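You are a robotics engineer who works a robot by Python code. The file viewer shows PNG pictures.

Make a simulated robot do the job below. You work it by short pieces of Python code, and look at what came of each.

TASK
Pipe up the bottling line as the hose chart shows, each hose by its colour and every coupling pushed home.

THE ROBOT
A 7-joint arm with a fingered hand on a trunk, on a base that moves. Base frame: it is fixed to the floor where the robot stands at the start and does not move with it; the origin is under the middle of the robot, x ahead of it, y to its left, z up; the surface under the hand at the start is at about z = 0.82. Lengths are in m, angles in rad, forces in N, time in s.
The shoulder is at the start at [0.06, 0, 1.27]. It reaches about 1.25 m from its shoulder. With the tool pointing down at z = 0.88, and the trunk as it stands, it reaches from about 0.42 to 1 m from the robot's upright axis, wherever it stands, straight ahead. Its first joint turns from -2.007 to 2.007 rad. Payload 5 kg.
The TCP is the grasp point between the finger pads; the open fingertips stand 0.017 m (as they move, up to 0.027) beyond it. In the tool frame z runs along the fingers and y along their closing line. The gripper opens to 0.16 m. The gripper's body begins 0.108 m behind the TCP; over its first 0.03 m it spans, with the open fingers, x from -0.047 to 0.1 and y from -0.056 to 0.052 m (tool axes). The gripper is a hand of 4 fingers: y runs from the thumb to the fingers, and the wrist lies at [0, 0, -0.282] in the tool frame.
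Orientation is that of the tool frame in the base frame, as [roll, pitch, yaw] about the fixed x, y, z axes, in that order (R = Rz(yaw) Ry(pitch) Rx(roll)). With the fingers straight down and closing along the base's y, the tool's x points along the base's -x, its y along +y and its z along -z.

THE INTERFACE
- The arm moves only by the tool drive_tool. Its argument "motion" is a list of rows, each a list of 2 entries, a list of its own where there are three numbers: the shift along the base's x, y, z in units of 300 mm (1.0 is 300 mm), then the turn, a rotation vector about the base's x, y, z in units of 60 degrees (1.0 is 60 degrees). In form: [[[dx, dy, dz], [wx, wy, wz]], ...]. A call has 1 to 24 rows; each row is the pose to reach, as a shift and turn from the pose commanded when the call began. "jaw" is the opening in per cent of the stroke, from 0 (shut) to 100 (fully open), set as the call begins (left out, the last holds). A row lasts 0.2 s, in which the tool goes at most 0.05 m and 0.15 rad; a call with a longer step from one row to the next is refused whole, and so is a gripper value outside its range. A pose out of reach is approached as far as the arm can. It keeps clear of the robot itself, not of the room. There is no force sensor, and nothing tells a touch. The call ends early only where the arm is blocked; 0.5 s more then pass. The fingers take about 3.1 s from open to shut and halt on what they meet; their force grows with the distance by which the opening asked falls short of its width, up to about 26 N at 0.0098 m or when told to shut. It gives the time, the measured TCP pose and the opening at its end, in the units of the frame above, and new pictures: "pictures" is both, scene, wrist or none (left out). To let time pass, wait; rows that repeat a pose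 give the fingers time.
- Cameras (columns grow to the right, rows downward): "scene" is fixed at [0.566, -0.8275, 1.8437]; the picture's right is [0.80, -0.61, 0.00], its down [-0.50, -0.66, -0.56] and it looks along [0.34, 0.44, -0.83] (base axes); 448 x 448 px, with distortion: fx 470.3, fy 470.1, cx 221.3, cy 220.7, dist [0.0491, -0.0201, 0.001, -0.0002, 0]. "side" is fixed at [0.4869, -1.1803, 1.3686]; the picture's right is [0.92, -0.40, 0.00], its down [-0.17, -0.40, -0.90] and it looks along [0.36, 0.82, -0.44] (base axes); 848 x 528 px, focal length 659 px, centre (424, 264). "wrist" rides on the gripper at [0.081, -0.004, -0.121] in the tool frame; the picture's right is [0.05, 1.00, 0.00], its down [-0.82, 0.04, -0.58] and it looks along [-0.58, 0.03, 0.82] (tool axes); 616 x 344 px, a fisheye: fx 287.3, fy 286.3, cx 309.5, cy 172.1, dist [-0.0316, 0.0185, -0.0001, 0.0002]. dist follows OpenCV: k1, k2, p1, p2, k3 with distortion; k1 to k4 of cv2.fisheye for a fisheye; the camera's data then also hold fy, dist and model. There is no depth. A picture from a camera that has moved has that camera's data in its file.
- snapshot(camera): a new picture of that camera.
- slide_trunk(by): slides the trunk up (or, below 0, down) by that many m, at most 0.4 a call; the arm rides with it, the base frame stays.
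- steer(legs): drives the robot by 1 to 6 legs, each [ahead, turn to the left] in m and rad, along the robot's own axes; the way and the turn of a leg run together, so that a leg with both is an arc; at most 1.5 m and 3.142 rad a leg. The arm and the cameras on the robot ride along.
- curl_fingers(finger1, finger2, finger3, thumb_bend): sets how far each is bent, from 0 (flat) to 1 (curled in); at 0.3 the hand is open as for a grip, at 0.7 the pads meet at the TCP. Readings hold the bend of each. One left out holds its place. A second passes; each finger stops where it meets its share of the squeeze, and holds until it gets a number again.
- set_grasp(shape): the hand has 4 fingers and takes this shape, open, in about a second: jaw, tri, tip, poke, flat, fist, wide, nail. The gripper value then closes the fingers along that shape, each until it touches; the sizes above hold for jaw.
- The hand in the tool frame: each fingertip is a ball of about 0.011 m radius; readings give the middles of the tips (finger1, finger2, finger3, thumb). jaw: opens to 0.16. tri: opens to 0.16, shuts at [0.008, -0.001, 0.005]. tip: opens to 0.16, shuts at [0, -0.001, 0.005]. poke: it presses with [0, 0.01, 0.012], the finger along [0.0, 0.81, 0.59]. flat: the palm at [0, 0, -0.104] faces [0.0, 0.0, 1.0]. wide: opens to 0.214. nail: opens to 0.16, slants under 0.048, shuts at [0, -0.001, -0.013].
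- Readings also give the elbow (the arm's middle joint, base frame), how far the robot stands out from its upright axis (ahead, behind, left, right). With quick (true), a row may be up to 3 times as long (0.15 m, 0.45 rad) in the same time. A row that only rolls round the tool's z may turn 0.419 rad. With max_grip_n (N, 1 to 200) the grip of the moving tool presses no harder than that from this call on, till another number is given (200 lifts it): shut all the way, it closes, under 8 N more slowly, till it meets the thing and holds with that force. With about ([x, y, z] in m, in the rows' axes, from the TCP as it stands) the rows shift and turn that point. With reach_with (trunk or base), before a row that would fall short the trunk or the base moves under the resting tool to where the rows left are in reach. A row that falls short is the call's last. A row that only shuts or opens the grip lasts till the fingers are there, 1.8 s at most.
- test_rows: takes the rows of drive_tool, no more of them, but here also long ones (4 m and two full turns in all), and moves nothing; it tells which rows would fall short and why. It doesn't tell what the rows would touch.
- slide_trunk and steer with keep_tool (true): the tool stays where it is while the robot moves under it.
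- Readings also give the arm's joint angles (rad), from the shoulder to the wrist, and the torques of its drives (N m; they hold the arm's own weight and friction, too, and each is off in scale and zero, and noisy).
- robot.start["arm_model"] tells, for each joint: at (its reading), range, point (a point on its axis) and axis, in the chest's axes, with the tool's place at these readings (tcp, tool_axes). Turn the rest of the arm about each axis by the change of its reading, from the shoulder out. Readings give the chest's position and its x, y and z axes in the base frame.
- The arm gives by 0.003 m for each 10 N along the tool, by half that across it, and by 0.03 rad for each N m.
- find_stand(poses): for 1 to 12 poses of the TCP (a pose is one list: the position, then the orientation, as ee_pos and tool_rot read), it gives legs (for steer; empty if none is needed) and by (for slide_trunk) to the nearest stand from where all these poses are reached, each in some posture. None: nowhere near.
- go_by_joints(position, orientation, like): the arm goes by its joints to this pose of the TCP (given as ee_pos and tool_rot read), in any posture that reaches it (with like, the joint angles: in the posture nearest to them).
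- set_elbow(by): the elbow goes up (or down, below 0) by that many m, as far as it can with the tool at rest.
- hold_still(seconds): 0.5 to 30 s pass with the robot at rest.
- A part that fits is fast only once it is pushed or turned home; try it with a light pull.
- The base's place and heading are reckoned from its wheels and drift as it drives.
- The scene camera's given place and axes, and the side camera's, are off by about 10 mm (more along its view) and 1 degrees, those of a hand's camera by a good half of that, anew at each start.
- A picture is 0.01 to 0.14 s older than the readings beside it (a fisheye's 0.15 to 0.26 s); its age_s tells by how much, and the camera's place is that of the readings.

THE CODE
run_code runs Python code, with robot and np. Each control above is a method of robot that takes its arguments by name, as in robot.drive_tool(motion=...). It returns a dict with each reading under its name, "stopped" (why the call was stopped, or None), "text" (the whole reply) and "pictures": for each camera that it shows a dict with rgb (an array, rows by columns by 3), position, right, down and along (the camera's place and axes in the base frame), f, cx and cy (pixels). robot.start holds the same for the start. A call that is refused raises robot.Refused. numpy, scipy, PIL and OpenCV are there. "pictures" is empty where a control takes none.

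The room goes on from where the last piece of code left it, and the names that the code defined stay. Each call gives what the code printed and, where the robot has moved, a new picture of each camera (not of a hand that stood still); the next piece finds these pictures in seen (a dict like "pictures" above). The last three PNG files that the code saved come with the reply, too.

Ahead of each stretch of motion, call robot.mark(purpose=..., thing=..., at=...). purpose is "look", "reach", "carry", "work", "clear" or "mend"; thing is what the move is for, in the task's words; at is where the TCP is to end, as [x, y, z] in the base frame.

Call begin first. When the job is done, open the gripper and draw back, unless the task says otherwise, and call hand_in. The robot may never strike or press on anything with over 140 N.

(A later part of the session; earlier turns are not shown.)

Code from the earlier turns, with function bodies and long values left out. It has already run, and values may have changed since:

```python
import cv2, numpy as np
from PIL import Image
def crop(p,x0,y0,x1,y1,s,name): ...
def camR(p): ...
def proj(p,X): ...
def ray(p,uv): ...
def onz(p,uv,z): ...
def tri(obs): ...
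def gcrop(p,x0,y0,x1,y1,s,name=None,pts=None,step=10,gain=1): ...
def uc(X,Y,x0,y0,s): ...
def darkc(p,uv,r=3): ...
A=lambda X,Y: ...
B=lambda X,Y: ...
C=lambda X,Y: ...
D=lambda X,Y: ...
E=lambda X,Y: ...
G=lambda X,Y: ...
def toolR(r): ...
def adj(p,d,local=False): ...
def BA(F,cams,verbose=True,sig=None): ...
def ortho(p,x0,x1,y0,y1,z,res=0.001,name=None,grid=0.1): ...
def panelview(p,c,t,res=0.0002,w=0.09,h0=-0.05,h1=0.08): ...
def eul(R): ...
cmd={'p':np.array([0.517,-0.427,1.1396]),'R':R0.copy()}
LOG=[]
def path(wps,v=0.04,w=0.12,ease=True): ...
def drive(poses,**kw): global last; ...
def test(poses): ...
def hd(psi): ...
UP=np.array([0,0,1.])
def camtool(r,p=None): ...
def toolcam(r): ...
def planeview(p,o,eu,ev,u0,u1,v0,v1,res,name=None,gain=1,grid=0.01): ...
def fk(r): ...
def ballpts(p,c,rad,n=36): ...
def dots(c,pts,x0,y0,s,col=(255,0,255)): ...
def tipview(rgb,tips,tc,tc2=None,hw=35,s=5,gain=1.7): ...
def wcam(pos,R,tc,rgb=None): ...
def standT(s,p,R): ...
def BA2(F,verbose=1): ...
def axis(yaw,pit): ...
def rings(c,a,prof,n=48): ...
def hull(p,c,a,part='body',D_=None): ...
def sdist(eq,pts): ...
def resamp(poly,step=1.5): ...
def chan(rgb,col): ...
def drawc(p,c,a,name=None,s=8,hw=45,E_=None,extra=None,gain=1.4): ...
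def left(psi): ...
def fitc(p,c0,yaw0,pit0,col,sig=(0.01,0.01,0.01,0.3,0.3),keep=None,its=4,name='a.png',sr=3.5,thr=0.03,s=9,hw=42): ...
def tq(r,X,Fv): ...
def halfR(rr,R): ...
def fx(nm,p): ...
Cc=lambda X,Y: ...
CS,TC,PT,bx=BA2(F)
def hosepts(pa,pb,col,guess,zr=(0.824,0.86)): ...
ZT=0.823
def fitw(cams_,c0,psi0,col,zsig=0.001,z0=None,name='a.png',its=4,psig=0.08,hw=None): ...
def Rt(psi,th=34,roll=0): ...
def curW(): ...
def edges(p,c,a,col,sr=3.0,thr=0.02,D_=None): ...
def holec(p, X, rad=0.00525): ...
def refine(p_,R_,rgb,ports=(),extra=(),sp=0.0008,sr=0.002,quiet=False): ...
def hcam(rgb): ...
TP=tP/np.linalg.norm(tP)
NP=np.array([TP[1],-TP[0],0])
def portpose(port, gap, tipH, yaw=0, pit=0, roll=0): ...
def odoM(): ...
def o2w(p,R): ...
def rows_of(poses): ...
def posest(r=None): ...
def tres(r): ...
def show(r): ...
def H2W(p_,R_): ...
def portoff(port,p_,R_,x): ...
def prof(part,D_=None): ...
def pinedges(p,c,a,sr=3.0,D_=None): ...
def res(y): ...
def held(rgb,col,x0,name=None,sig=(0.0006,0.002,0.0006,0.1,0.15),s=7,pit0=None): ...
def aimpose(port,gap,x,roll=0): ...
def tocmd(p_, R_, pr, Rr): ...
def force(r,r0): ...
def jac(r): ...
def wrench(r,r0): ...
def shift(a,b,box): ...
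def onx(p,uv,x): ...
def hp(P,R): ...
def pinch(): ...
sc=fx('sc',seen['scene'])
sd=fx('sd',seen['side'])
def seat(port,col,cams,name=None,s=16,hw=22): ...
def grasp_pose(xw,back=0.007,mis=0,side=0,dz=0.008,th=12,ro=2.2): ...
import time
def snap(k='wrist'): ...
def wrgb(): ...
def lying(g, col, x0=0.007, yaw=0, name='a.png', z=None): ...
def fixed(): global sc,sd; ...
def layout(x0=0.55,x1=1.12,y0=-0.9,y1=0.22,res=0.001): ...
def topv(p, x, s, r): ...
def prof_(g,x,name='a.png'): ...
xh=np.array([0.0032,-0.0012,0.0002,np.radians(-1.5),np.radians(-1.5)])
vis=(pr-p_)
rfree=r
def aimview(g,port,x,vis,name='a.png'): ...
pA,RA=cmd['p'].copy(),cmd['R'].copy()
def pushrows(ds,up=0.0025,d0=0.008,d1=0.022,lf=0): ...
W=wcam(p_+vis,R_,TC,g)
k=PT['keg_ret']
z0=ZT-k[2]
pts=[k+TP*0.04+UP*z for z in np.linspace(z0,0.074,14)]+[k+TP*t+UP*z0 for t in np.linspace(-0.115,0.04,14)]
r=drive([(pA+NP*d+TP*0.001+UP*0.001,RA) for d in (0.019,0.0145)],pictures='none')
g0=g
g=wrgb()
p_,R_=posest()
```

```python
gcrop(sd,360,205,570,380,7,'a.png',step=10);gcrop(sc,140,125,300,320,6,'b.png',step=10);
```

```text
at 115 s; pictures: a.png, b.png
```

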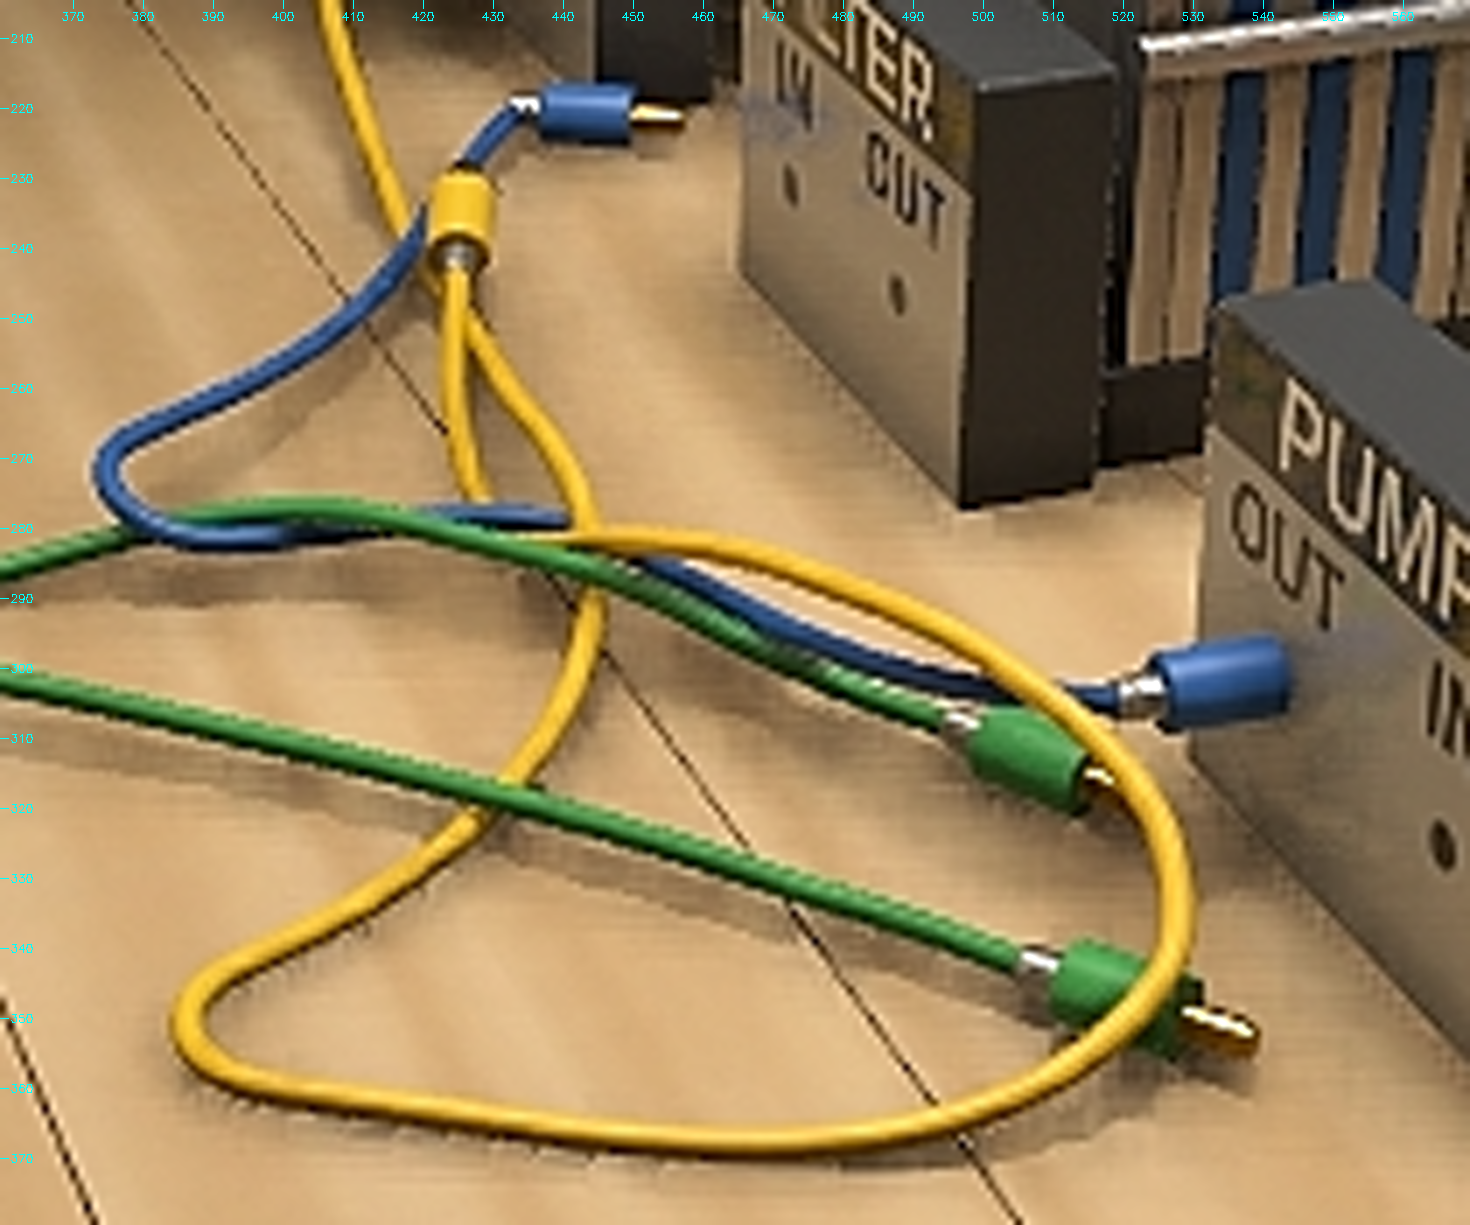

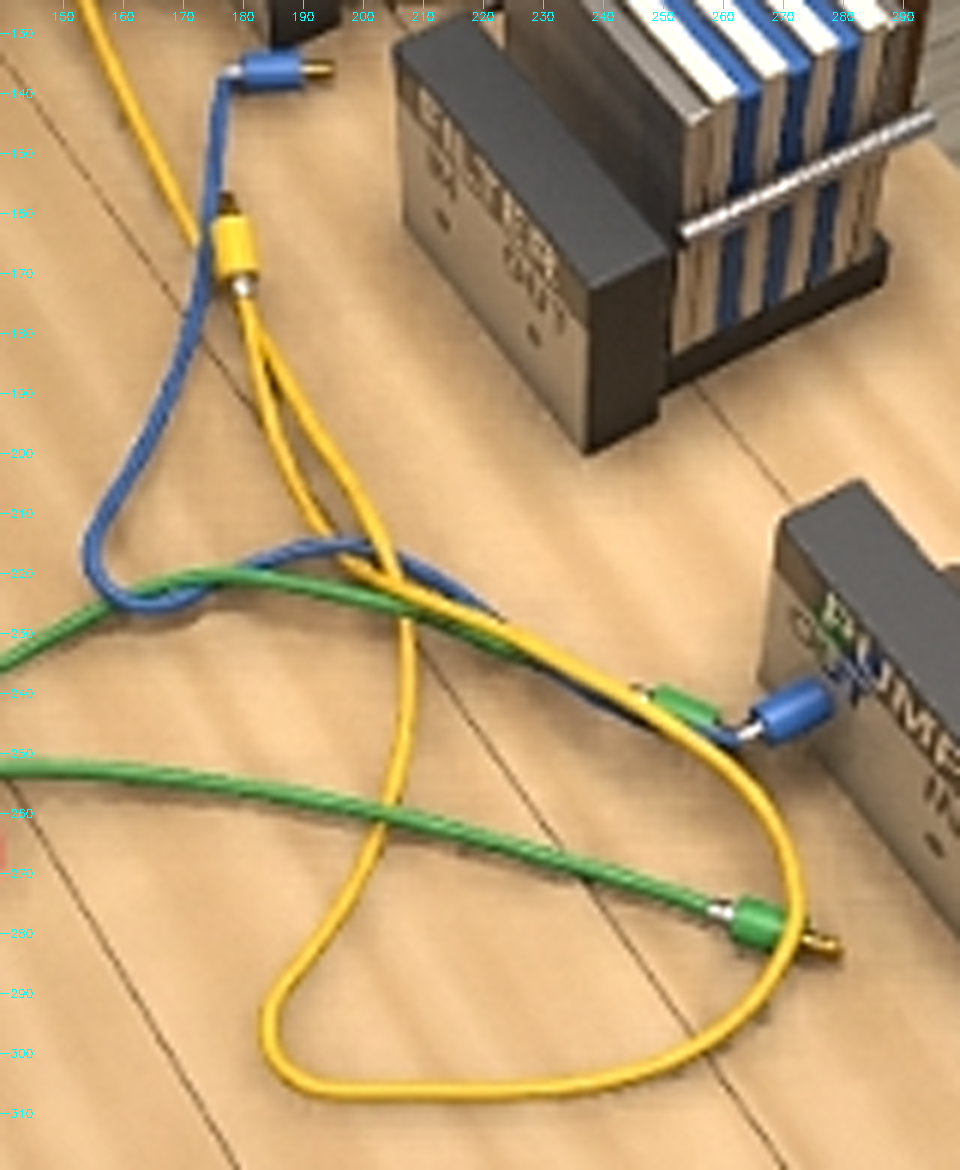

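```python
from scipy.interpolate import splprep,splev
def curve(pts,n=400):
    pts=np.array(pts,float);tck,u=splprep(pts.T,s=0,k=min(3,len(pts)-1));return np.array(splev(np.linspace(0,1,n),tck)).T
def stereo(c1,p1,c2,p2,n=24,zr=(ZT,ZT+0.15)):
    A=curve(p1,n);B=curve(p2,600);out=[];j0=0
    for q in A:
        best=None
        for j in range(max(0,j0-5),min(600,j0+120)):
            X,e=tri([(c1,q),(c2,B[j])]);s=np.linalg.norm(e[0])+np.linalg.norm(e[1])+20*max(0,zr[0]-X[2])*10
            if best is None or s<best[0]: best=(s,j,X)
        j0=best[1];out.append(np.r_[best[2],best[0]])
    out=np.array(out);s=np.r_[0,np.cumsum(np.linalg.norm(np.diff(out[:,:3],axis=0),axis=1))]
    return np.c_[s,out]
A=np.array([(590,538),(700,546),(800,572),(900,610),(1000,667),(1100,745),(1160,830),(1177,900),(1160,980),(1100,1050),(1000,1100),(880,1133),(750,1141),(600,1132),(400,1107),(250,1082)])/7+[360,205]-0.5
B=np.array([(400,585),(500,632),(600,685),(700,743),(760,805),(790,870),(792,930),(760,1000),(700,1050),(600,1083),(450,1090),(330,1090)])/6+[140,125]-0.5
Y=stereo(sd,A,sc,B,22);np.set_printoptions(suppress=True,linewidth=150);print(Y.round(3))
for a,b in (((1027,758),(686,705)),((1125,995),(765,925)),((462,213),(238,250)),((587,114),(272,72))):
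    print(tri([(sd,np.array(a)/7+[360,205]-0.5),(sc,np.array(b)/6+[140,125]-0.5)]))
```

```text
[[ 0.     0.918 -0.282  0.847  0.524]
 [ 0.033  0.926 -0.312  0.859  0.1  ]
 [ 0.065  0.932 -0.342  0.867  0.   ]
 [ 0.092  0.939 -0.368  0.871  0.   ]
 [ 0.115  0.948 -0.39   0.871  0.2  ]
 [ 0.136  0.956 -0.408  0.868  0.   ]
 [ 0.157  0.962 -0.428  0.864  0.   ]
 [ 0.18   0.964 -0.451  0.861  0.   ]
 [ 0.21   0.957 -0.48   0.861  0.   ]
 [ 0.23   0.959 -0.484  0.842  0.   ]
 [ 0.257  0.94  -0.503  0.839  0.   ]
 [ 0.279  0.92  -0.511  0.835  0.1  ]
 [ 0.299  0.901 -0.513  0.833  0.1  ]
 [ 0.316  0.884 -0.511  0.83   0.1  ]
 [ 0.333  0.868 -0.506  0.828  0.2  ]
 [ 0.35   0.852 -0.498  0.827  0.   ]
 [ 0.368  0.838 -0.489  0.826  0.   ]
 [ 0.385  0.824 -0.479  0.825  0.2  ]
 [ 0.403  0.81  -0.468  0.824  0.1  ]
 [ 0.421  0.796 -0.457  0.824  0.   ]
 [ 0.439  0.782 -0.446  0.824  0.   ]
 [ 0.455  0.768 -0.438  0.827  1.737]]
(array([ 0.98138373, -0.38989455,  0.82777572]), [array([ 1.5, -0.2]), array([-1. ,  0.3])])
(array([ 0.94418952, -0.48759742,  0.83046168]), [array([-0.6,  0.1]), array([ 0.4, -0.1])])
(array([ 0.9664998 , -0.09600778,  0.85077825]), [array([0., 0.]), array([ 0., -0.])])
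(array([ 1.05041616, -0.00085472,  0.83094176]), [array([-0.1,  0. ]), array([ 0., -0.])])
at 115 s; pictures: none, as the robot has not moved
```

```python
A=np.array([(660,570),(720,600),(790,635),(870,666),(950,684),(1040,694),(1118,697)])/7+[360,205]-0.5
B=np.array([(400,563),(470,605),(540,655),(600,693),(660,720),(710,738),(738,737)])/6+[140,125]-0.5
print(stereo(sd,A,sc,B,9).round(3))
P0=pinch()+NP*0.003;R_0=cmd['R'].copy()
Rg=Rt(106,12,2.2);Pg=np.array([0.936,-0.357,0.869])
wps=[hp(P0-NP*0.03+UP*0.035,R_0),hp([0.955,-0.05,0.925],Rt(40,12,2.2)),hp([0.925,-0.27,0.925],Rt(88,12,2.2)),hp(Pg+UP*0.04-NP*0.003,Rg)]
ps=path(wps,v=0.035,w=0.13);print(len(ps));test(ps)
```

```text
[[ 0.     0.936 -0.285  0.836  0.   ]
 [ 0.021  0.94  -0.305  0.837  0.   ]
 [ 0.043  0.944 -0.327  0.839  0.   ]
 [ 0.065  0.947 -0.348  0.843  0.   ]
 [ 0.087  0.95  -0.37   0.848  0.   ]
 [ 0.107  0.955 -0.388  0.853  0.   ]
 [ 0.127  0.96  -0.406  0.859  0.   ]
 [ 0.145  0.965 -0.422  0.865  0.   ]
 [ 0.158  0.975 -0.431  0.866  0.54 ]]
18
every row is in reach
fingertips at the last pose, as now bent (base frame): [[0.846, -0.412, 0.89], [0.916, -0.365, 0.908], [0.83, -0.355, 0.901], [0.949, -0.356, 0.91]]
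at 115 s; pictures: scene, wrist, side
```

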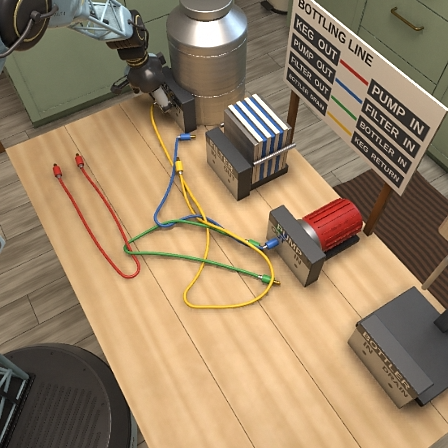

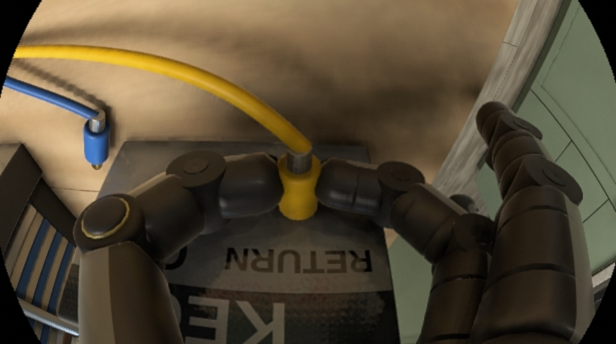

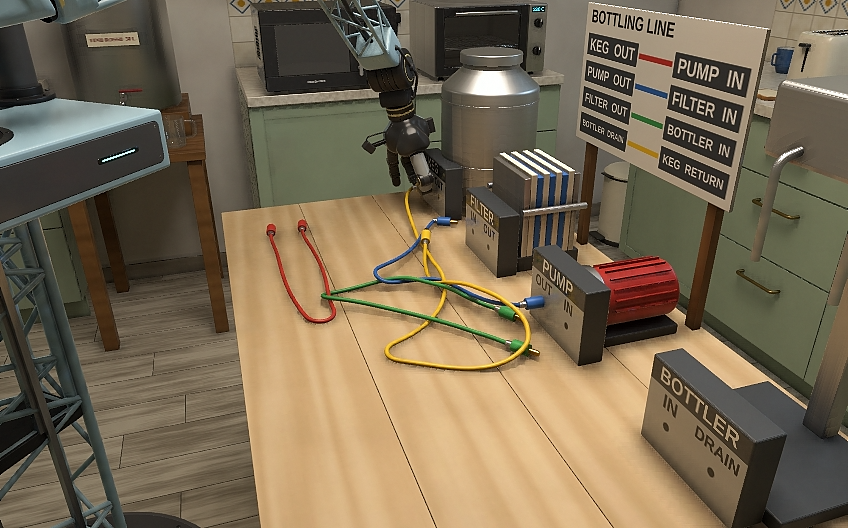

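```python
robot.mark(purpose='clear',thing='yellow coupling in KEG RETURN',at=wps[0][0].tolist())
drive([hp(P0,R_0)],pictures='none')
drive([hp(P0,R_0)],jaw=17,pictures='none')
robot.mark(purpose='reach',thing='yellow hose, to draw its free end from under the blue hose',at=hp(Pg,Rg)[0].tolist())
r=drive(path(wps,v=0.035,w=0.13),pictures='none')
time.sleep(0.4);g=wrgb();fixed();p_,R_=posest();W=wcam(p_,R_,TC,g)
seat('keg_ret','y',[sd,sc],'b.png',s=14,hw=18)
gcrop(W,0,0,616,344,2.5,'c.png',pts=proj(W,np.vstack([Y[:9,1:4],Pg])),gain=1.3,step=20);
```

```text
t 115.8 stop None ee [1.0554 0.1324 0.8556] err mm [-0.6 -0.9 -0.1] rot mrad [-3. -1.  5.] grip 0.0102 bend [0.27, 0.73, 0.27, 0.57]
  q [-1.257, 1.19, 0.209, 1.178, -0.513, 0.616, -0.614] tq [-0.02, -38.68, 4.27, -19.73, -0.02, -1.24, -0.09] chestz 1.2731
t 117.7 stop None ee [1.0564 0.1338 0.854 ] err mm [ 0.4  0.5 -1.7] rot mrad [-3.  0.  4.] grip 0.0285 bend [0.03, 0.68, 0.02, 0.53]
  q [-1.258, 1.19, 0.208, 1.178, -0.511, 0.616, -0.611] tq [-0.05, -41.1, 4.01, -18.89, -0.28, -0.47, -0.07] chestz 1.2731
t 121.7 stop None ee [ 0.9297 -0.3566  0.8961] err mm [-0.5 -2.   0. ] rot mrad [ 2. -1.  2.] grip 0.0283 bend [0.02, 0.68, 0.02, 0.53]
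  q [-0.061, 1.175, 0.902, 1.693, -0.89, 0.885, -2.953] tq [-0.78, -32.81, 12.71, -9.68, 0.03, 0.27, -0.12] chestz 1.2728
at 122 s; pictures: scene, wrist, side, b.png, c.png
```

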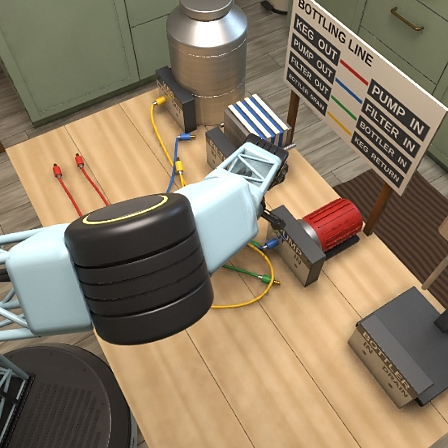

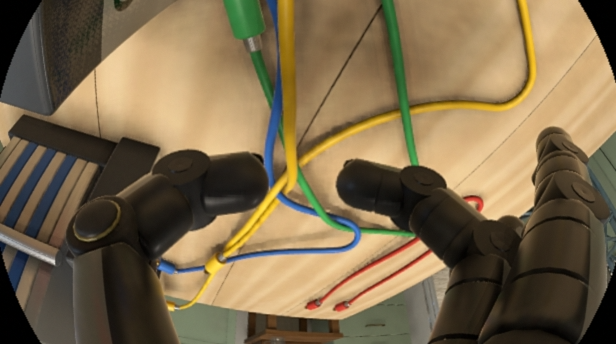

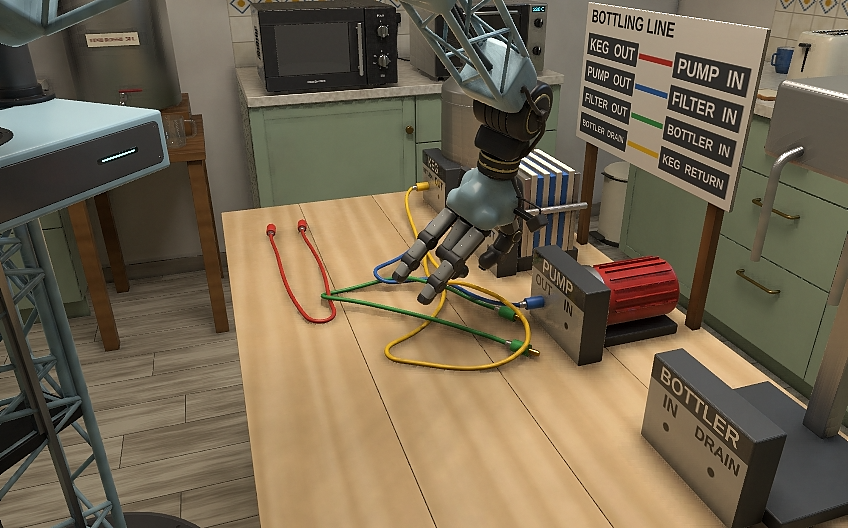

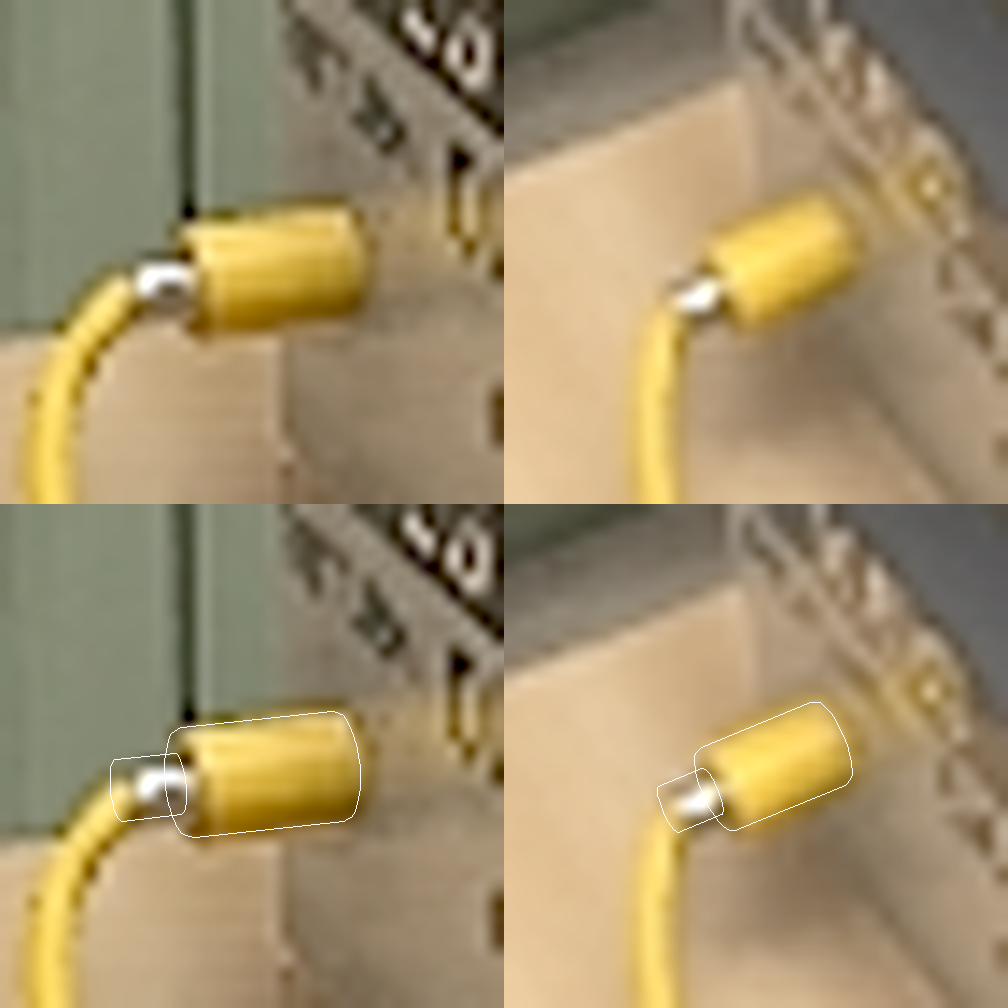

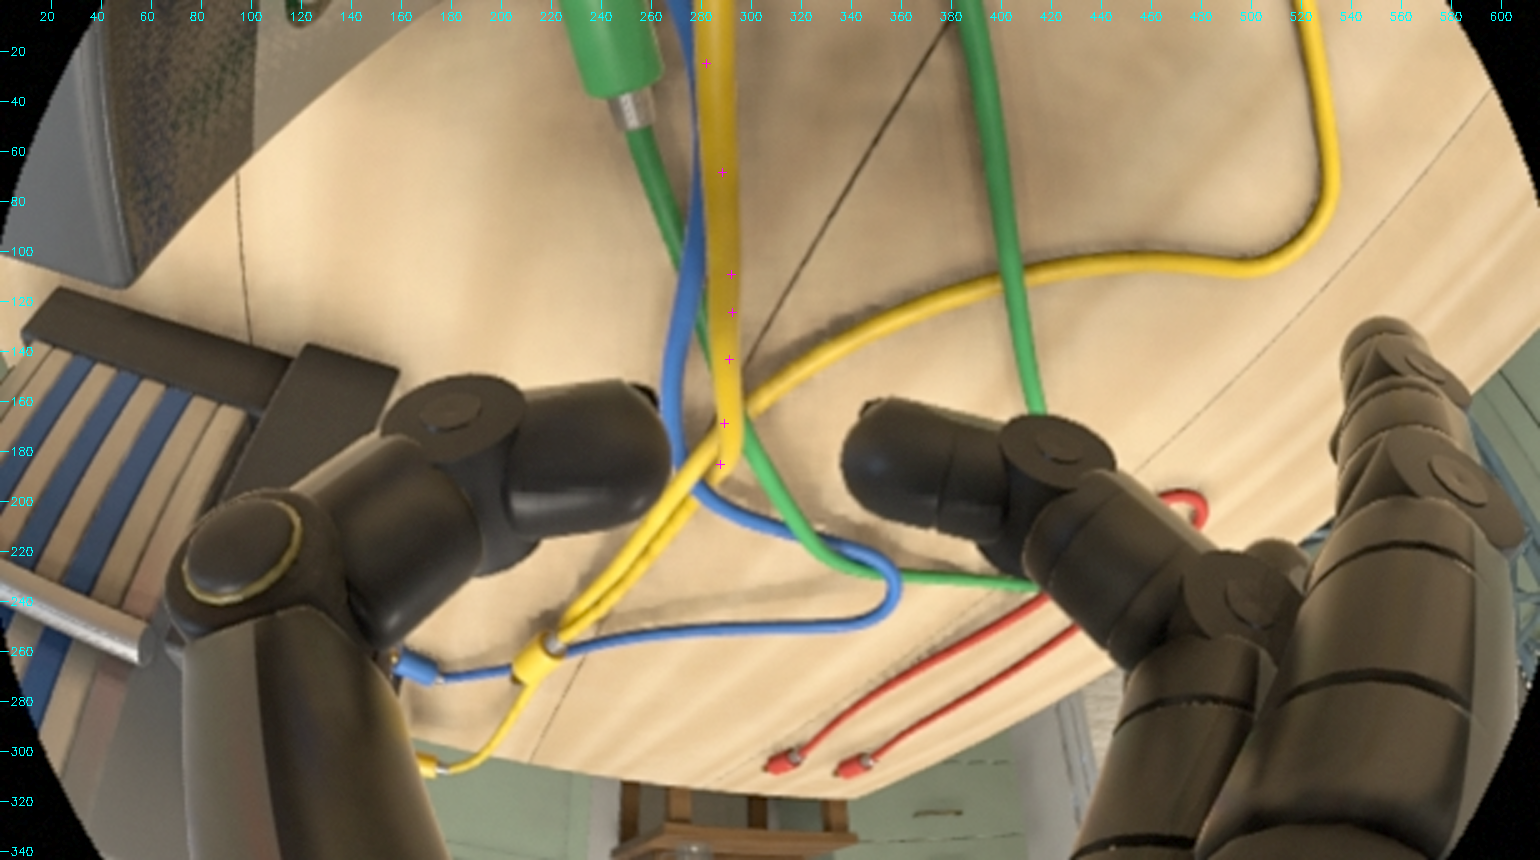

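```python
Pg=np.array([0.9375,-0.3565,0.8675]);Rg=Rt(104,12,2.2)
r=drive(path([hp(Pg,Rg)],v=0.012),pictures='none')
time.sleep(0.3);g0=wrgb()
r=drive([hp(Pg,Rg)],jaw=0,pictures='none');rfree=r
time.sleep(0.3);g=wrgb();fixed()
Image.fromarray(np.hstack([gcrop({'rgb':g0},220,90,380,250,5,gain=1.4),gcrop({'rgb':g},220,90,380,250,5,gain=1.4)])).save('a.png');gcrop(sd,400,220,560,340,7,'b.png');
```

```text
t 123.1 stop None ee [ 0.9354 -0.3572  0.8545] err mm [ 0.7 -2.9 -0.1] rot mrad [ 2.  3. -1.] grip 0.0283 bend [0.02, 0.68, 0.02, 0.53]
  q [-0.091, 1.229, 0.857, 1.656, -0.913, 0.845, -2.922] tq [-0.32, -34.5, 13.22, -8.05, 0.16, 0.15, 0.0] chestz 1.2728
t 124.8 stop None ee [ 0.9354 -0.3572  0.8549] err mm [ 0.7 -2.9  0.3] rot mrad [ 1.  3. -1.] grip 0.0002 bend [0.05, 0.75, 0.06, 0.6]
  q [-0.091, 1.229, 0.857, 1.658, -0.913, 0.843, -2.92] tq [-1.39, -34.11, 12.77, -8.65, 0.01, 0.2, -0.12] chestz 1.2728
at 125 s; pictures: scene, wrist, side, a.png, b.png
```

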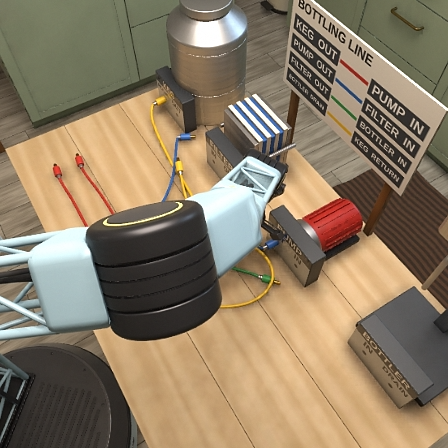

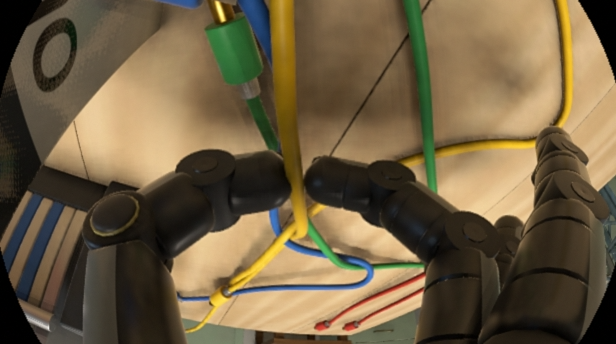

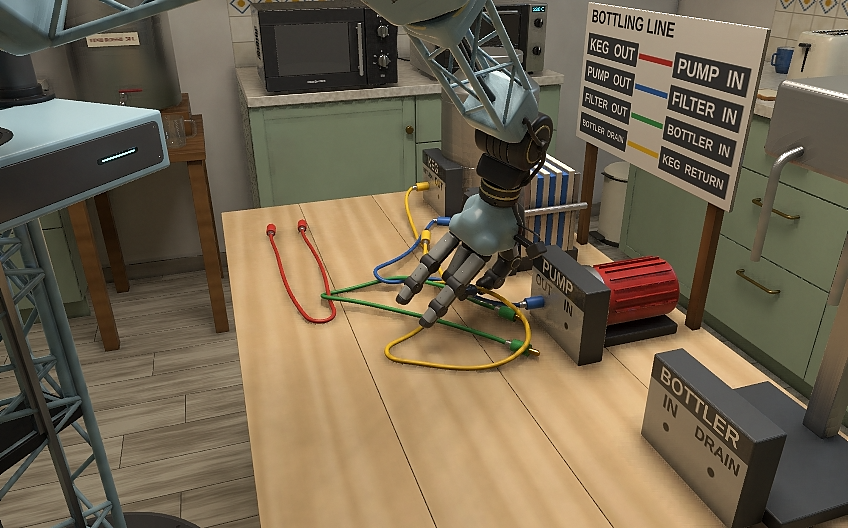

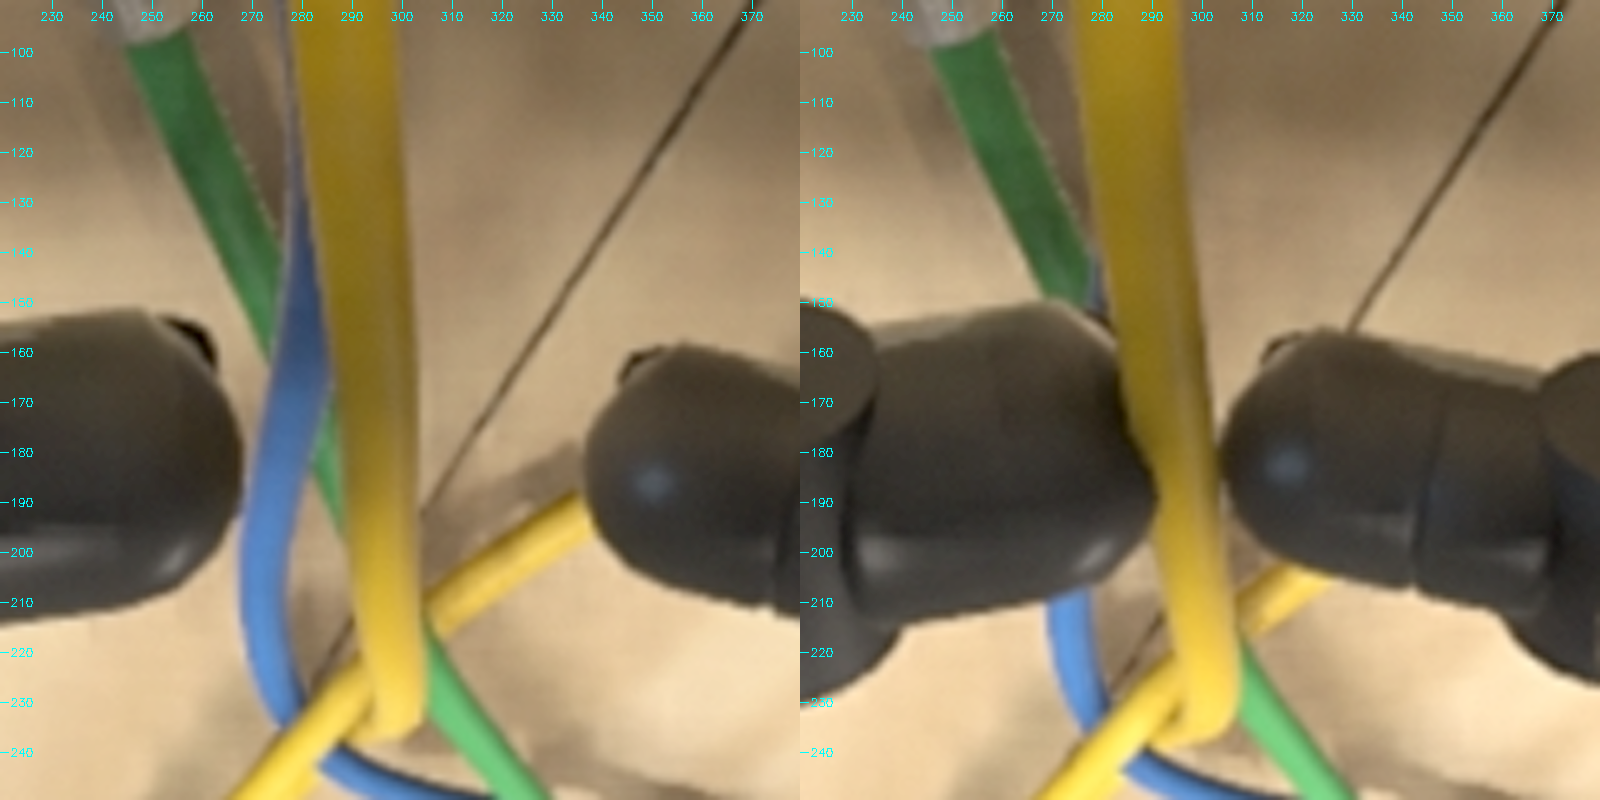

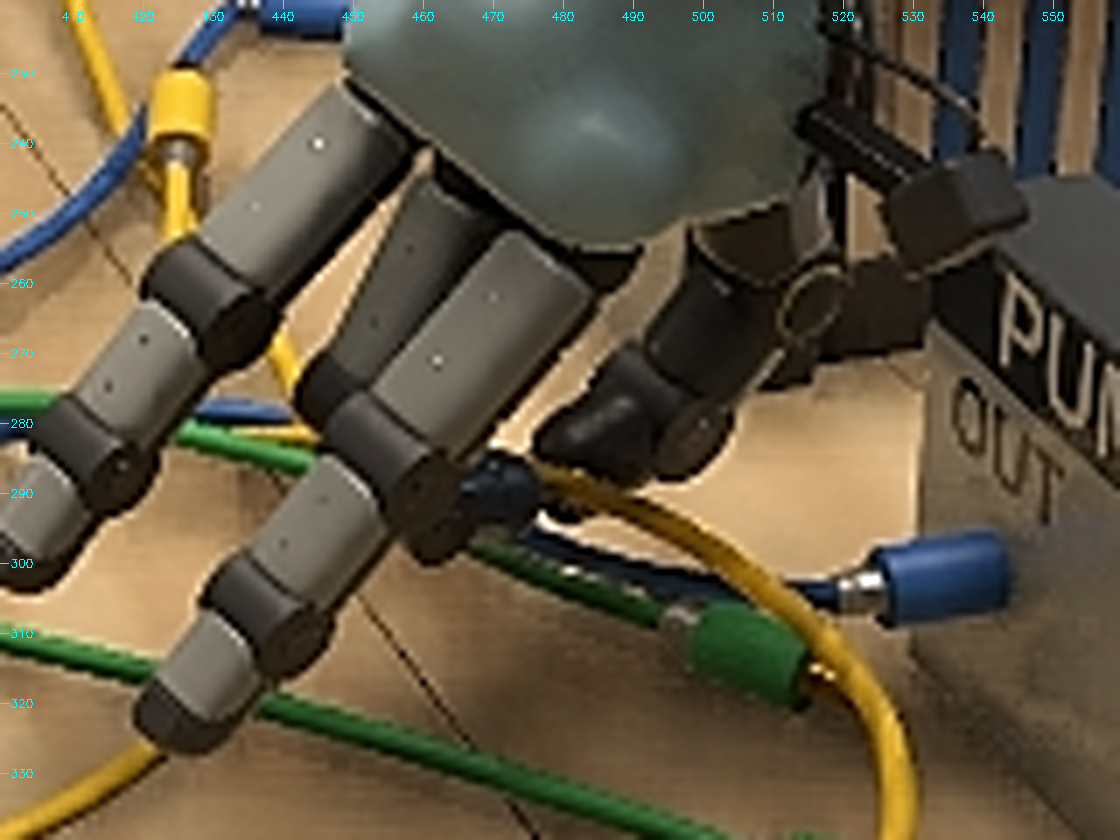

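```python
wps=[hp([0.912,-0.385,0.885],Rt(97,12,2.2)),hp([0.872,-0.47,0.912],Rt(82,12,2.2)),hp([0.83,-0.545,0.93],Rt(72,12,2.2))]
robot.mark(purpose='work',thing='draw the yellow hose end out from under the blue hose',at=[0.70,-0.70,0.95])
r=drive(path(wps,v=0.017,w=0.1),pictures='none');force(r,rfree)
time.sleep(0.3);g=wrgb();fixed();gcrop(sd,250,170,620,440,4,'b.png',step=20);
```

```text
t 128.3 stop None ee [ 0.8277 -0.542   0.9176] err mm [-1.  -0.3  0.5] rot mrad [ 1. -4.  5.] grip 0.0001 bend [0.27, 0.75, 0.27, 0.86]
  q [0.284, 1.018, 0.815, 1.89, -0.801, 0.689, -2.709] tq [0.49, -30.14, 11.99, -10.65, 0.01, 0.18, -0.11] chestz 1.2728
force on hand N: in -0.0 left 0.3 up -0.5
at 128 s; pictures: scene, wrist, side, b.png
```

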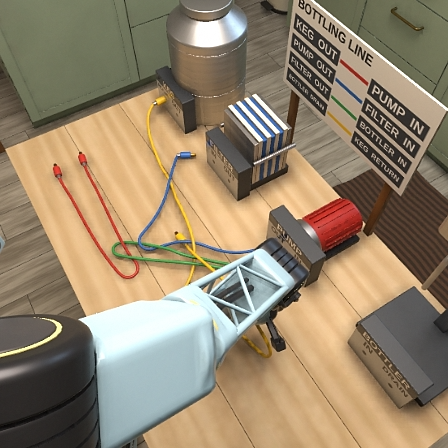

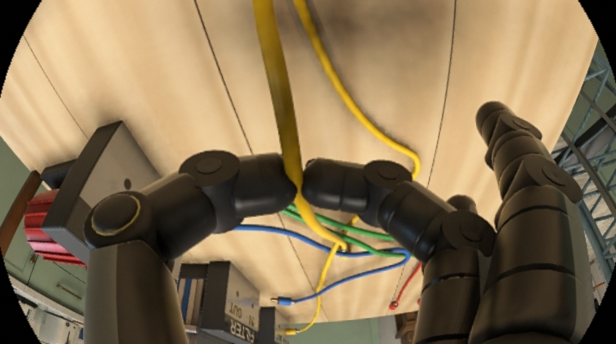

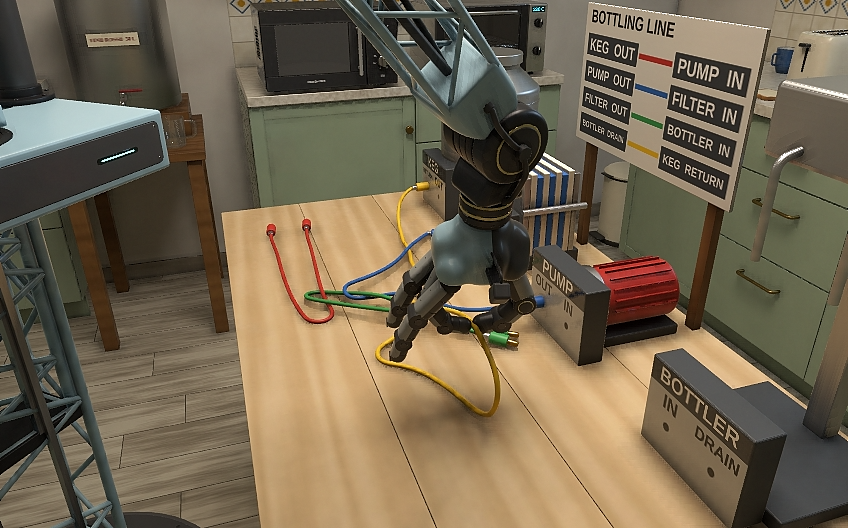

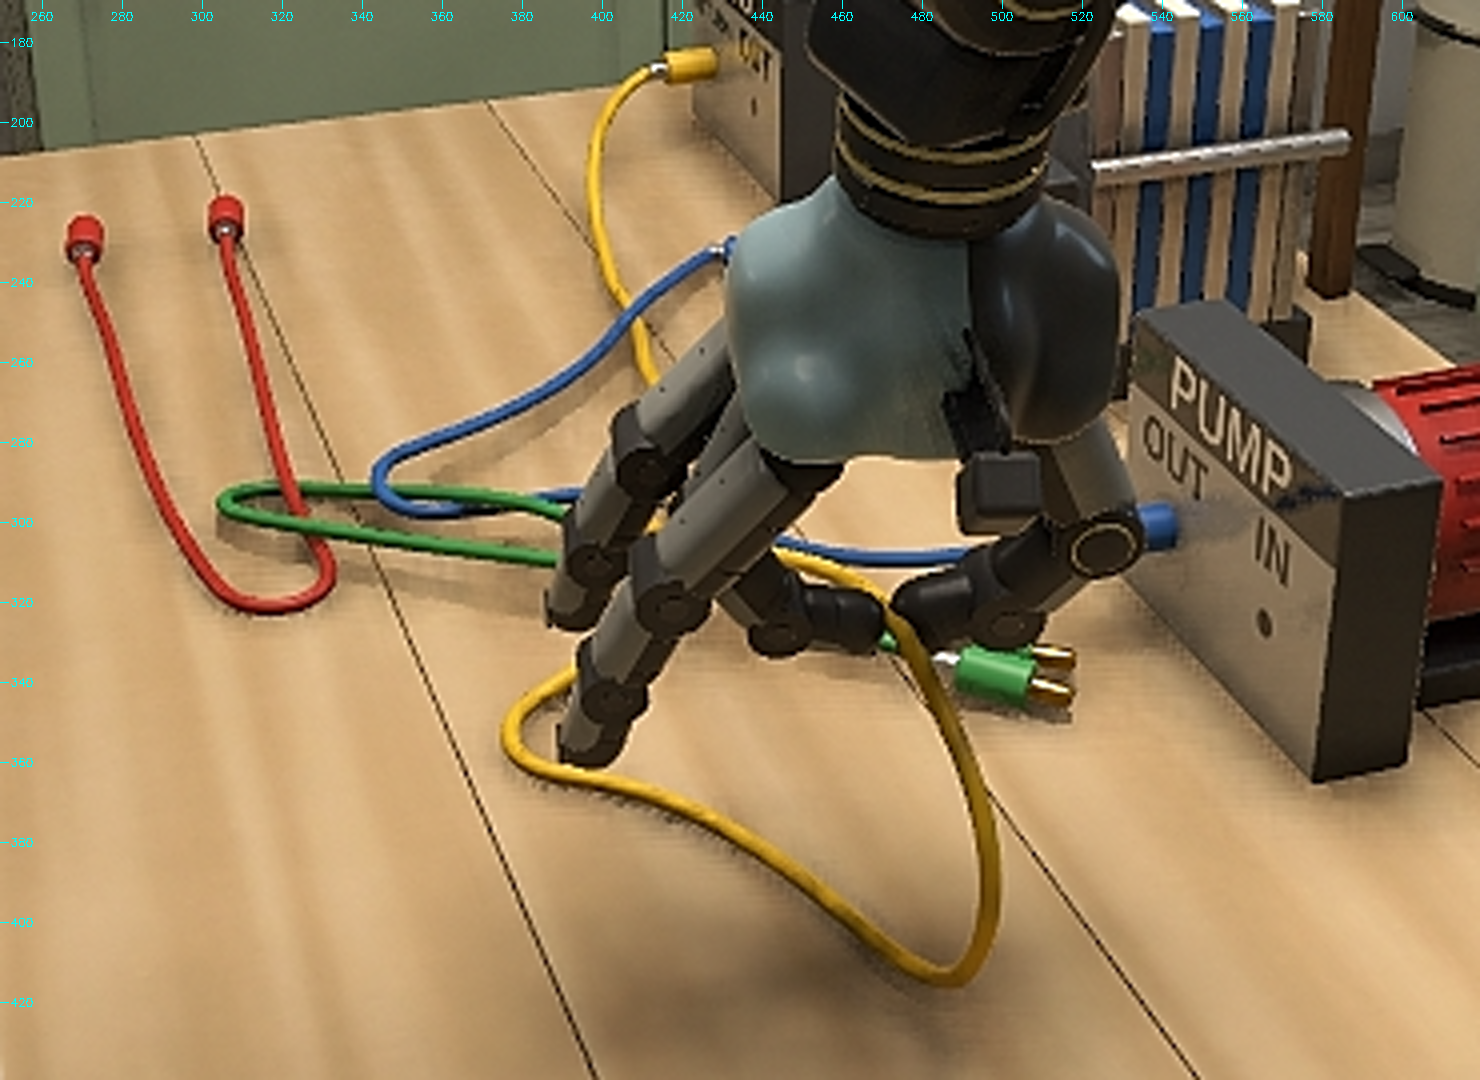

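```python
r=drive(path([hp([0.79,-0.665,0.945],Rt(74,12,2.2))],v=0.015,w=0.1),pictures='none');force(r,rfree)
time.sleep(0.3);g=wrgb();fixed();gcrop(sd,250,170,620,480,4,'b.png',step=20);gcrop({'rgb':g},200,120,460,344,5,'c.png',step=20,gain=1.2);
```

```text
t 130.7 stop None ee [ 0.7878 -0.6607  0.9317] err mm [-0.9  1.1 -0.4] rot mrad [-1.  2. -1.] grip 0.0001 bend [0.27, 0.75, 0.27, 0.86]
  q [0.497, 1.084, 0.908, 1.794, -0.846, 0.855, -2.908] tq [-0.38, -31.81, 12.44, -10.51, 0.08, 0.14, -0.01] chestz 1.2749
force on hand N: in -0.1 left 0.5 up -0.5
at 131 s; pictures: scene, wrist, side, b.png, c.png
```

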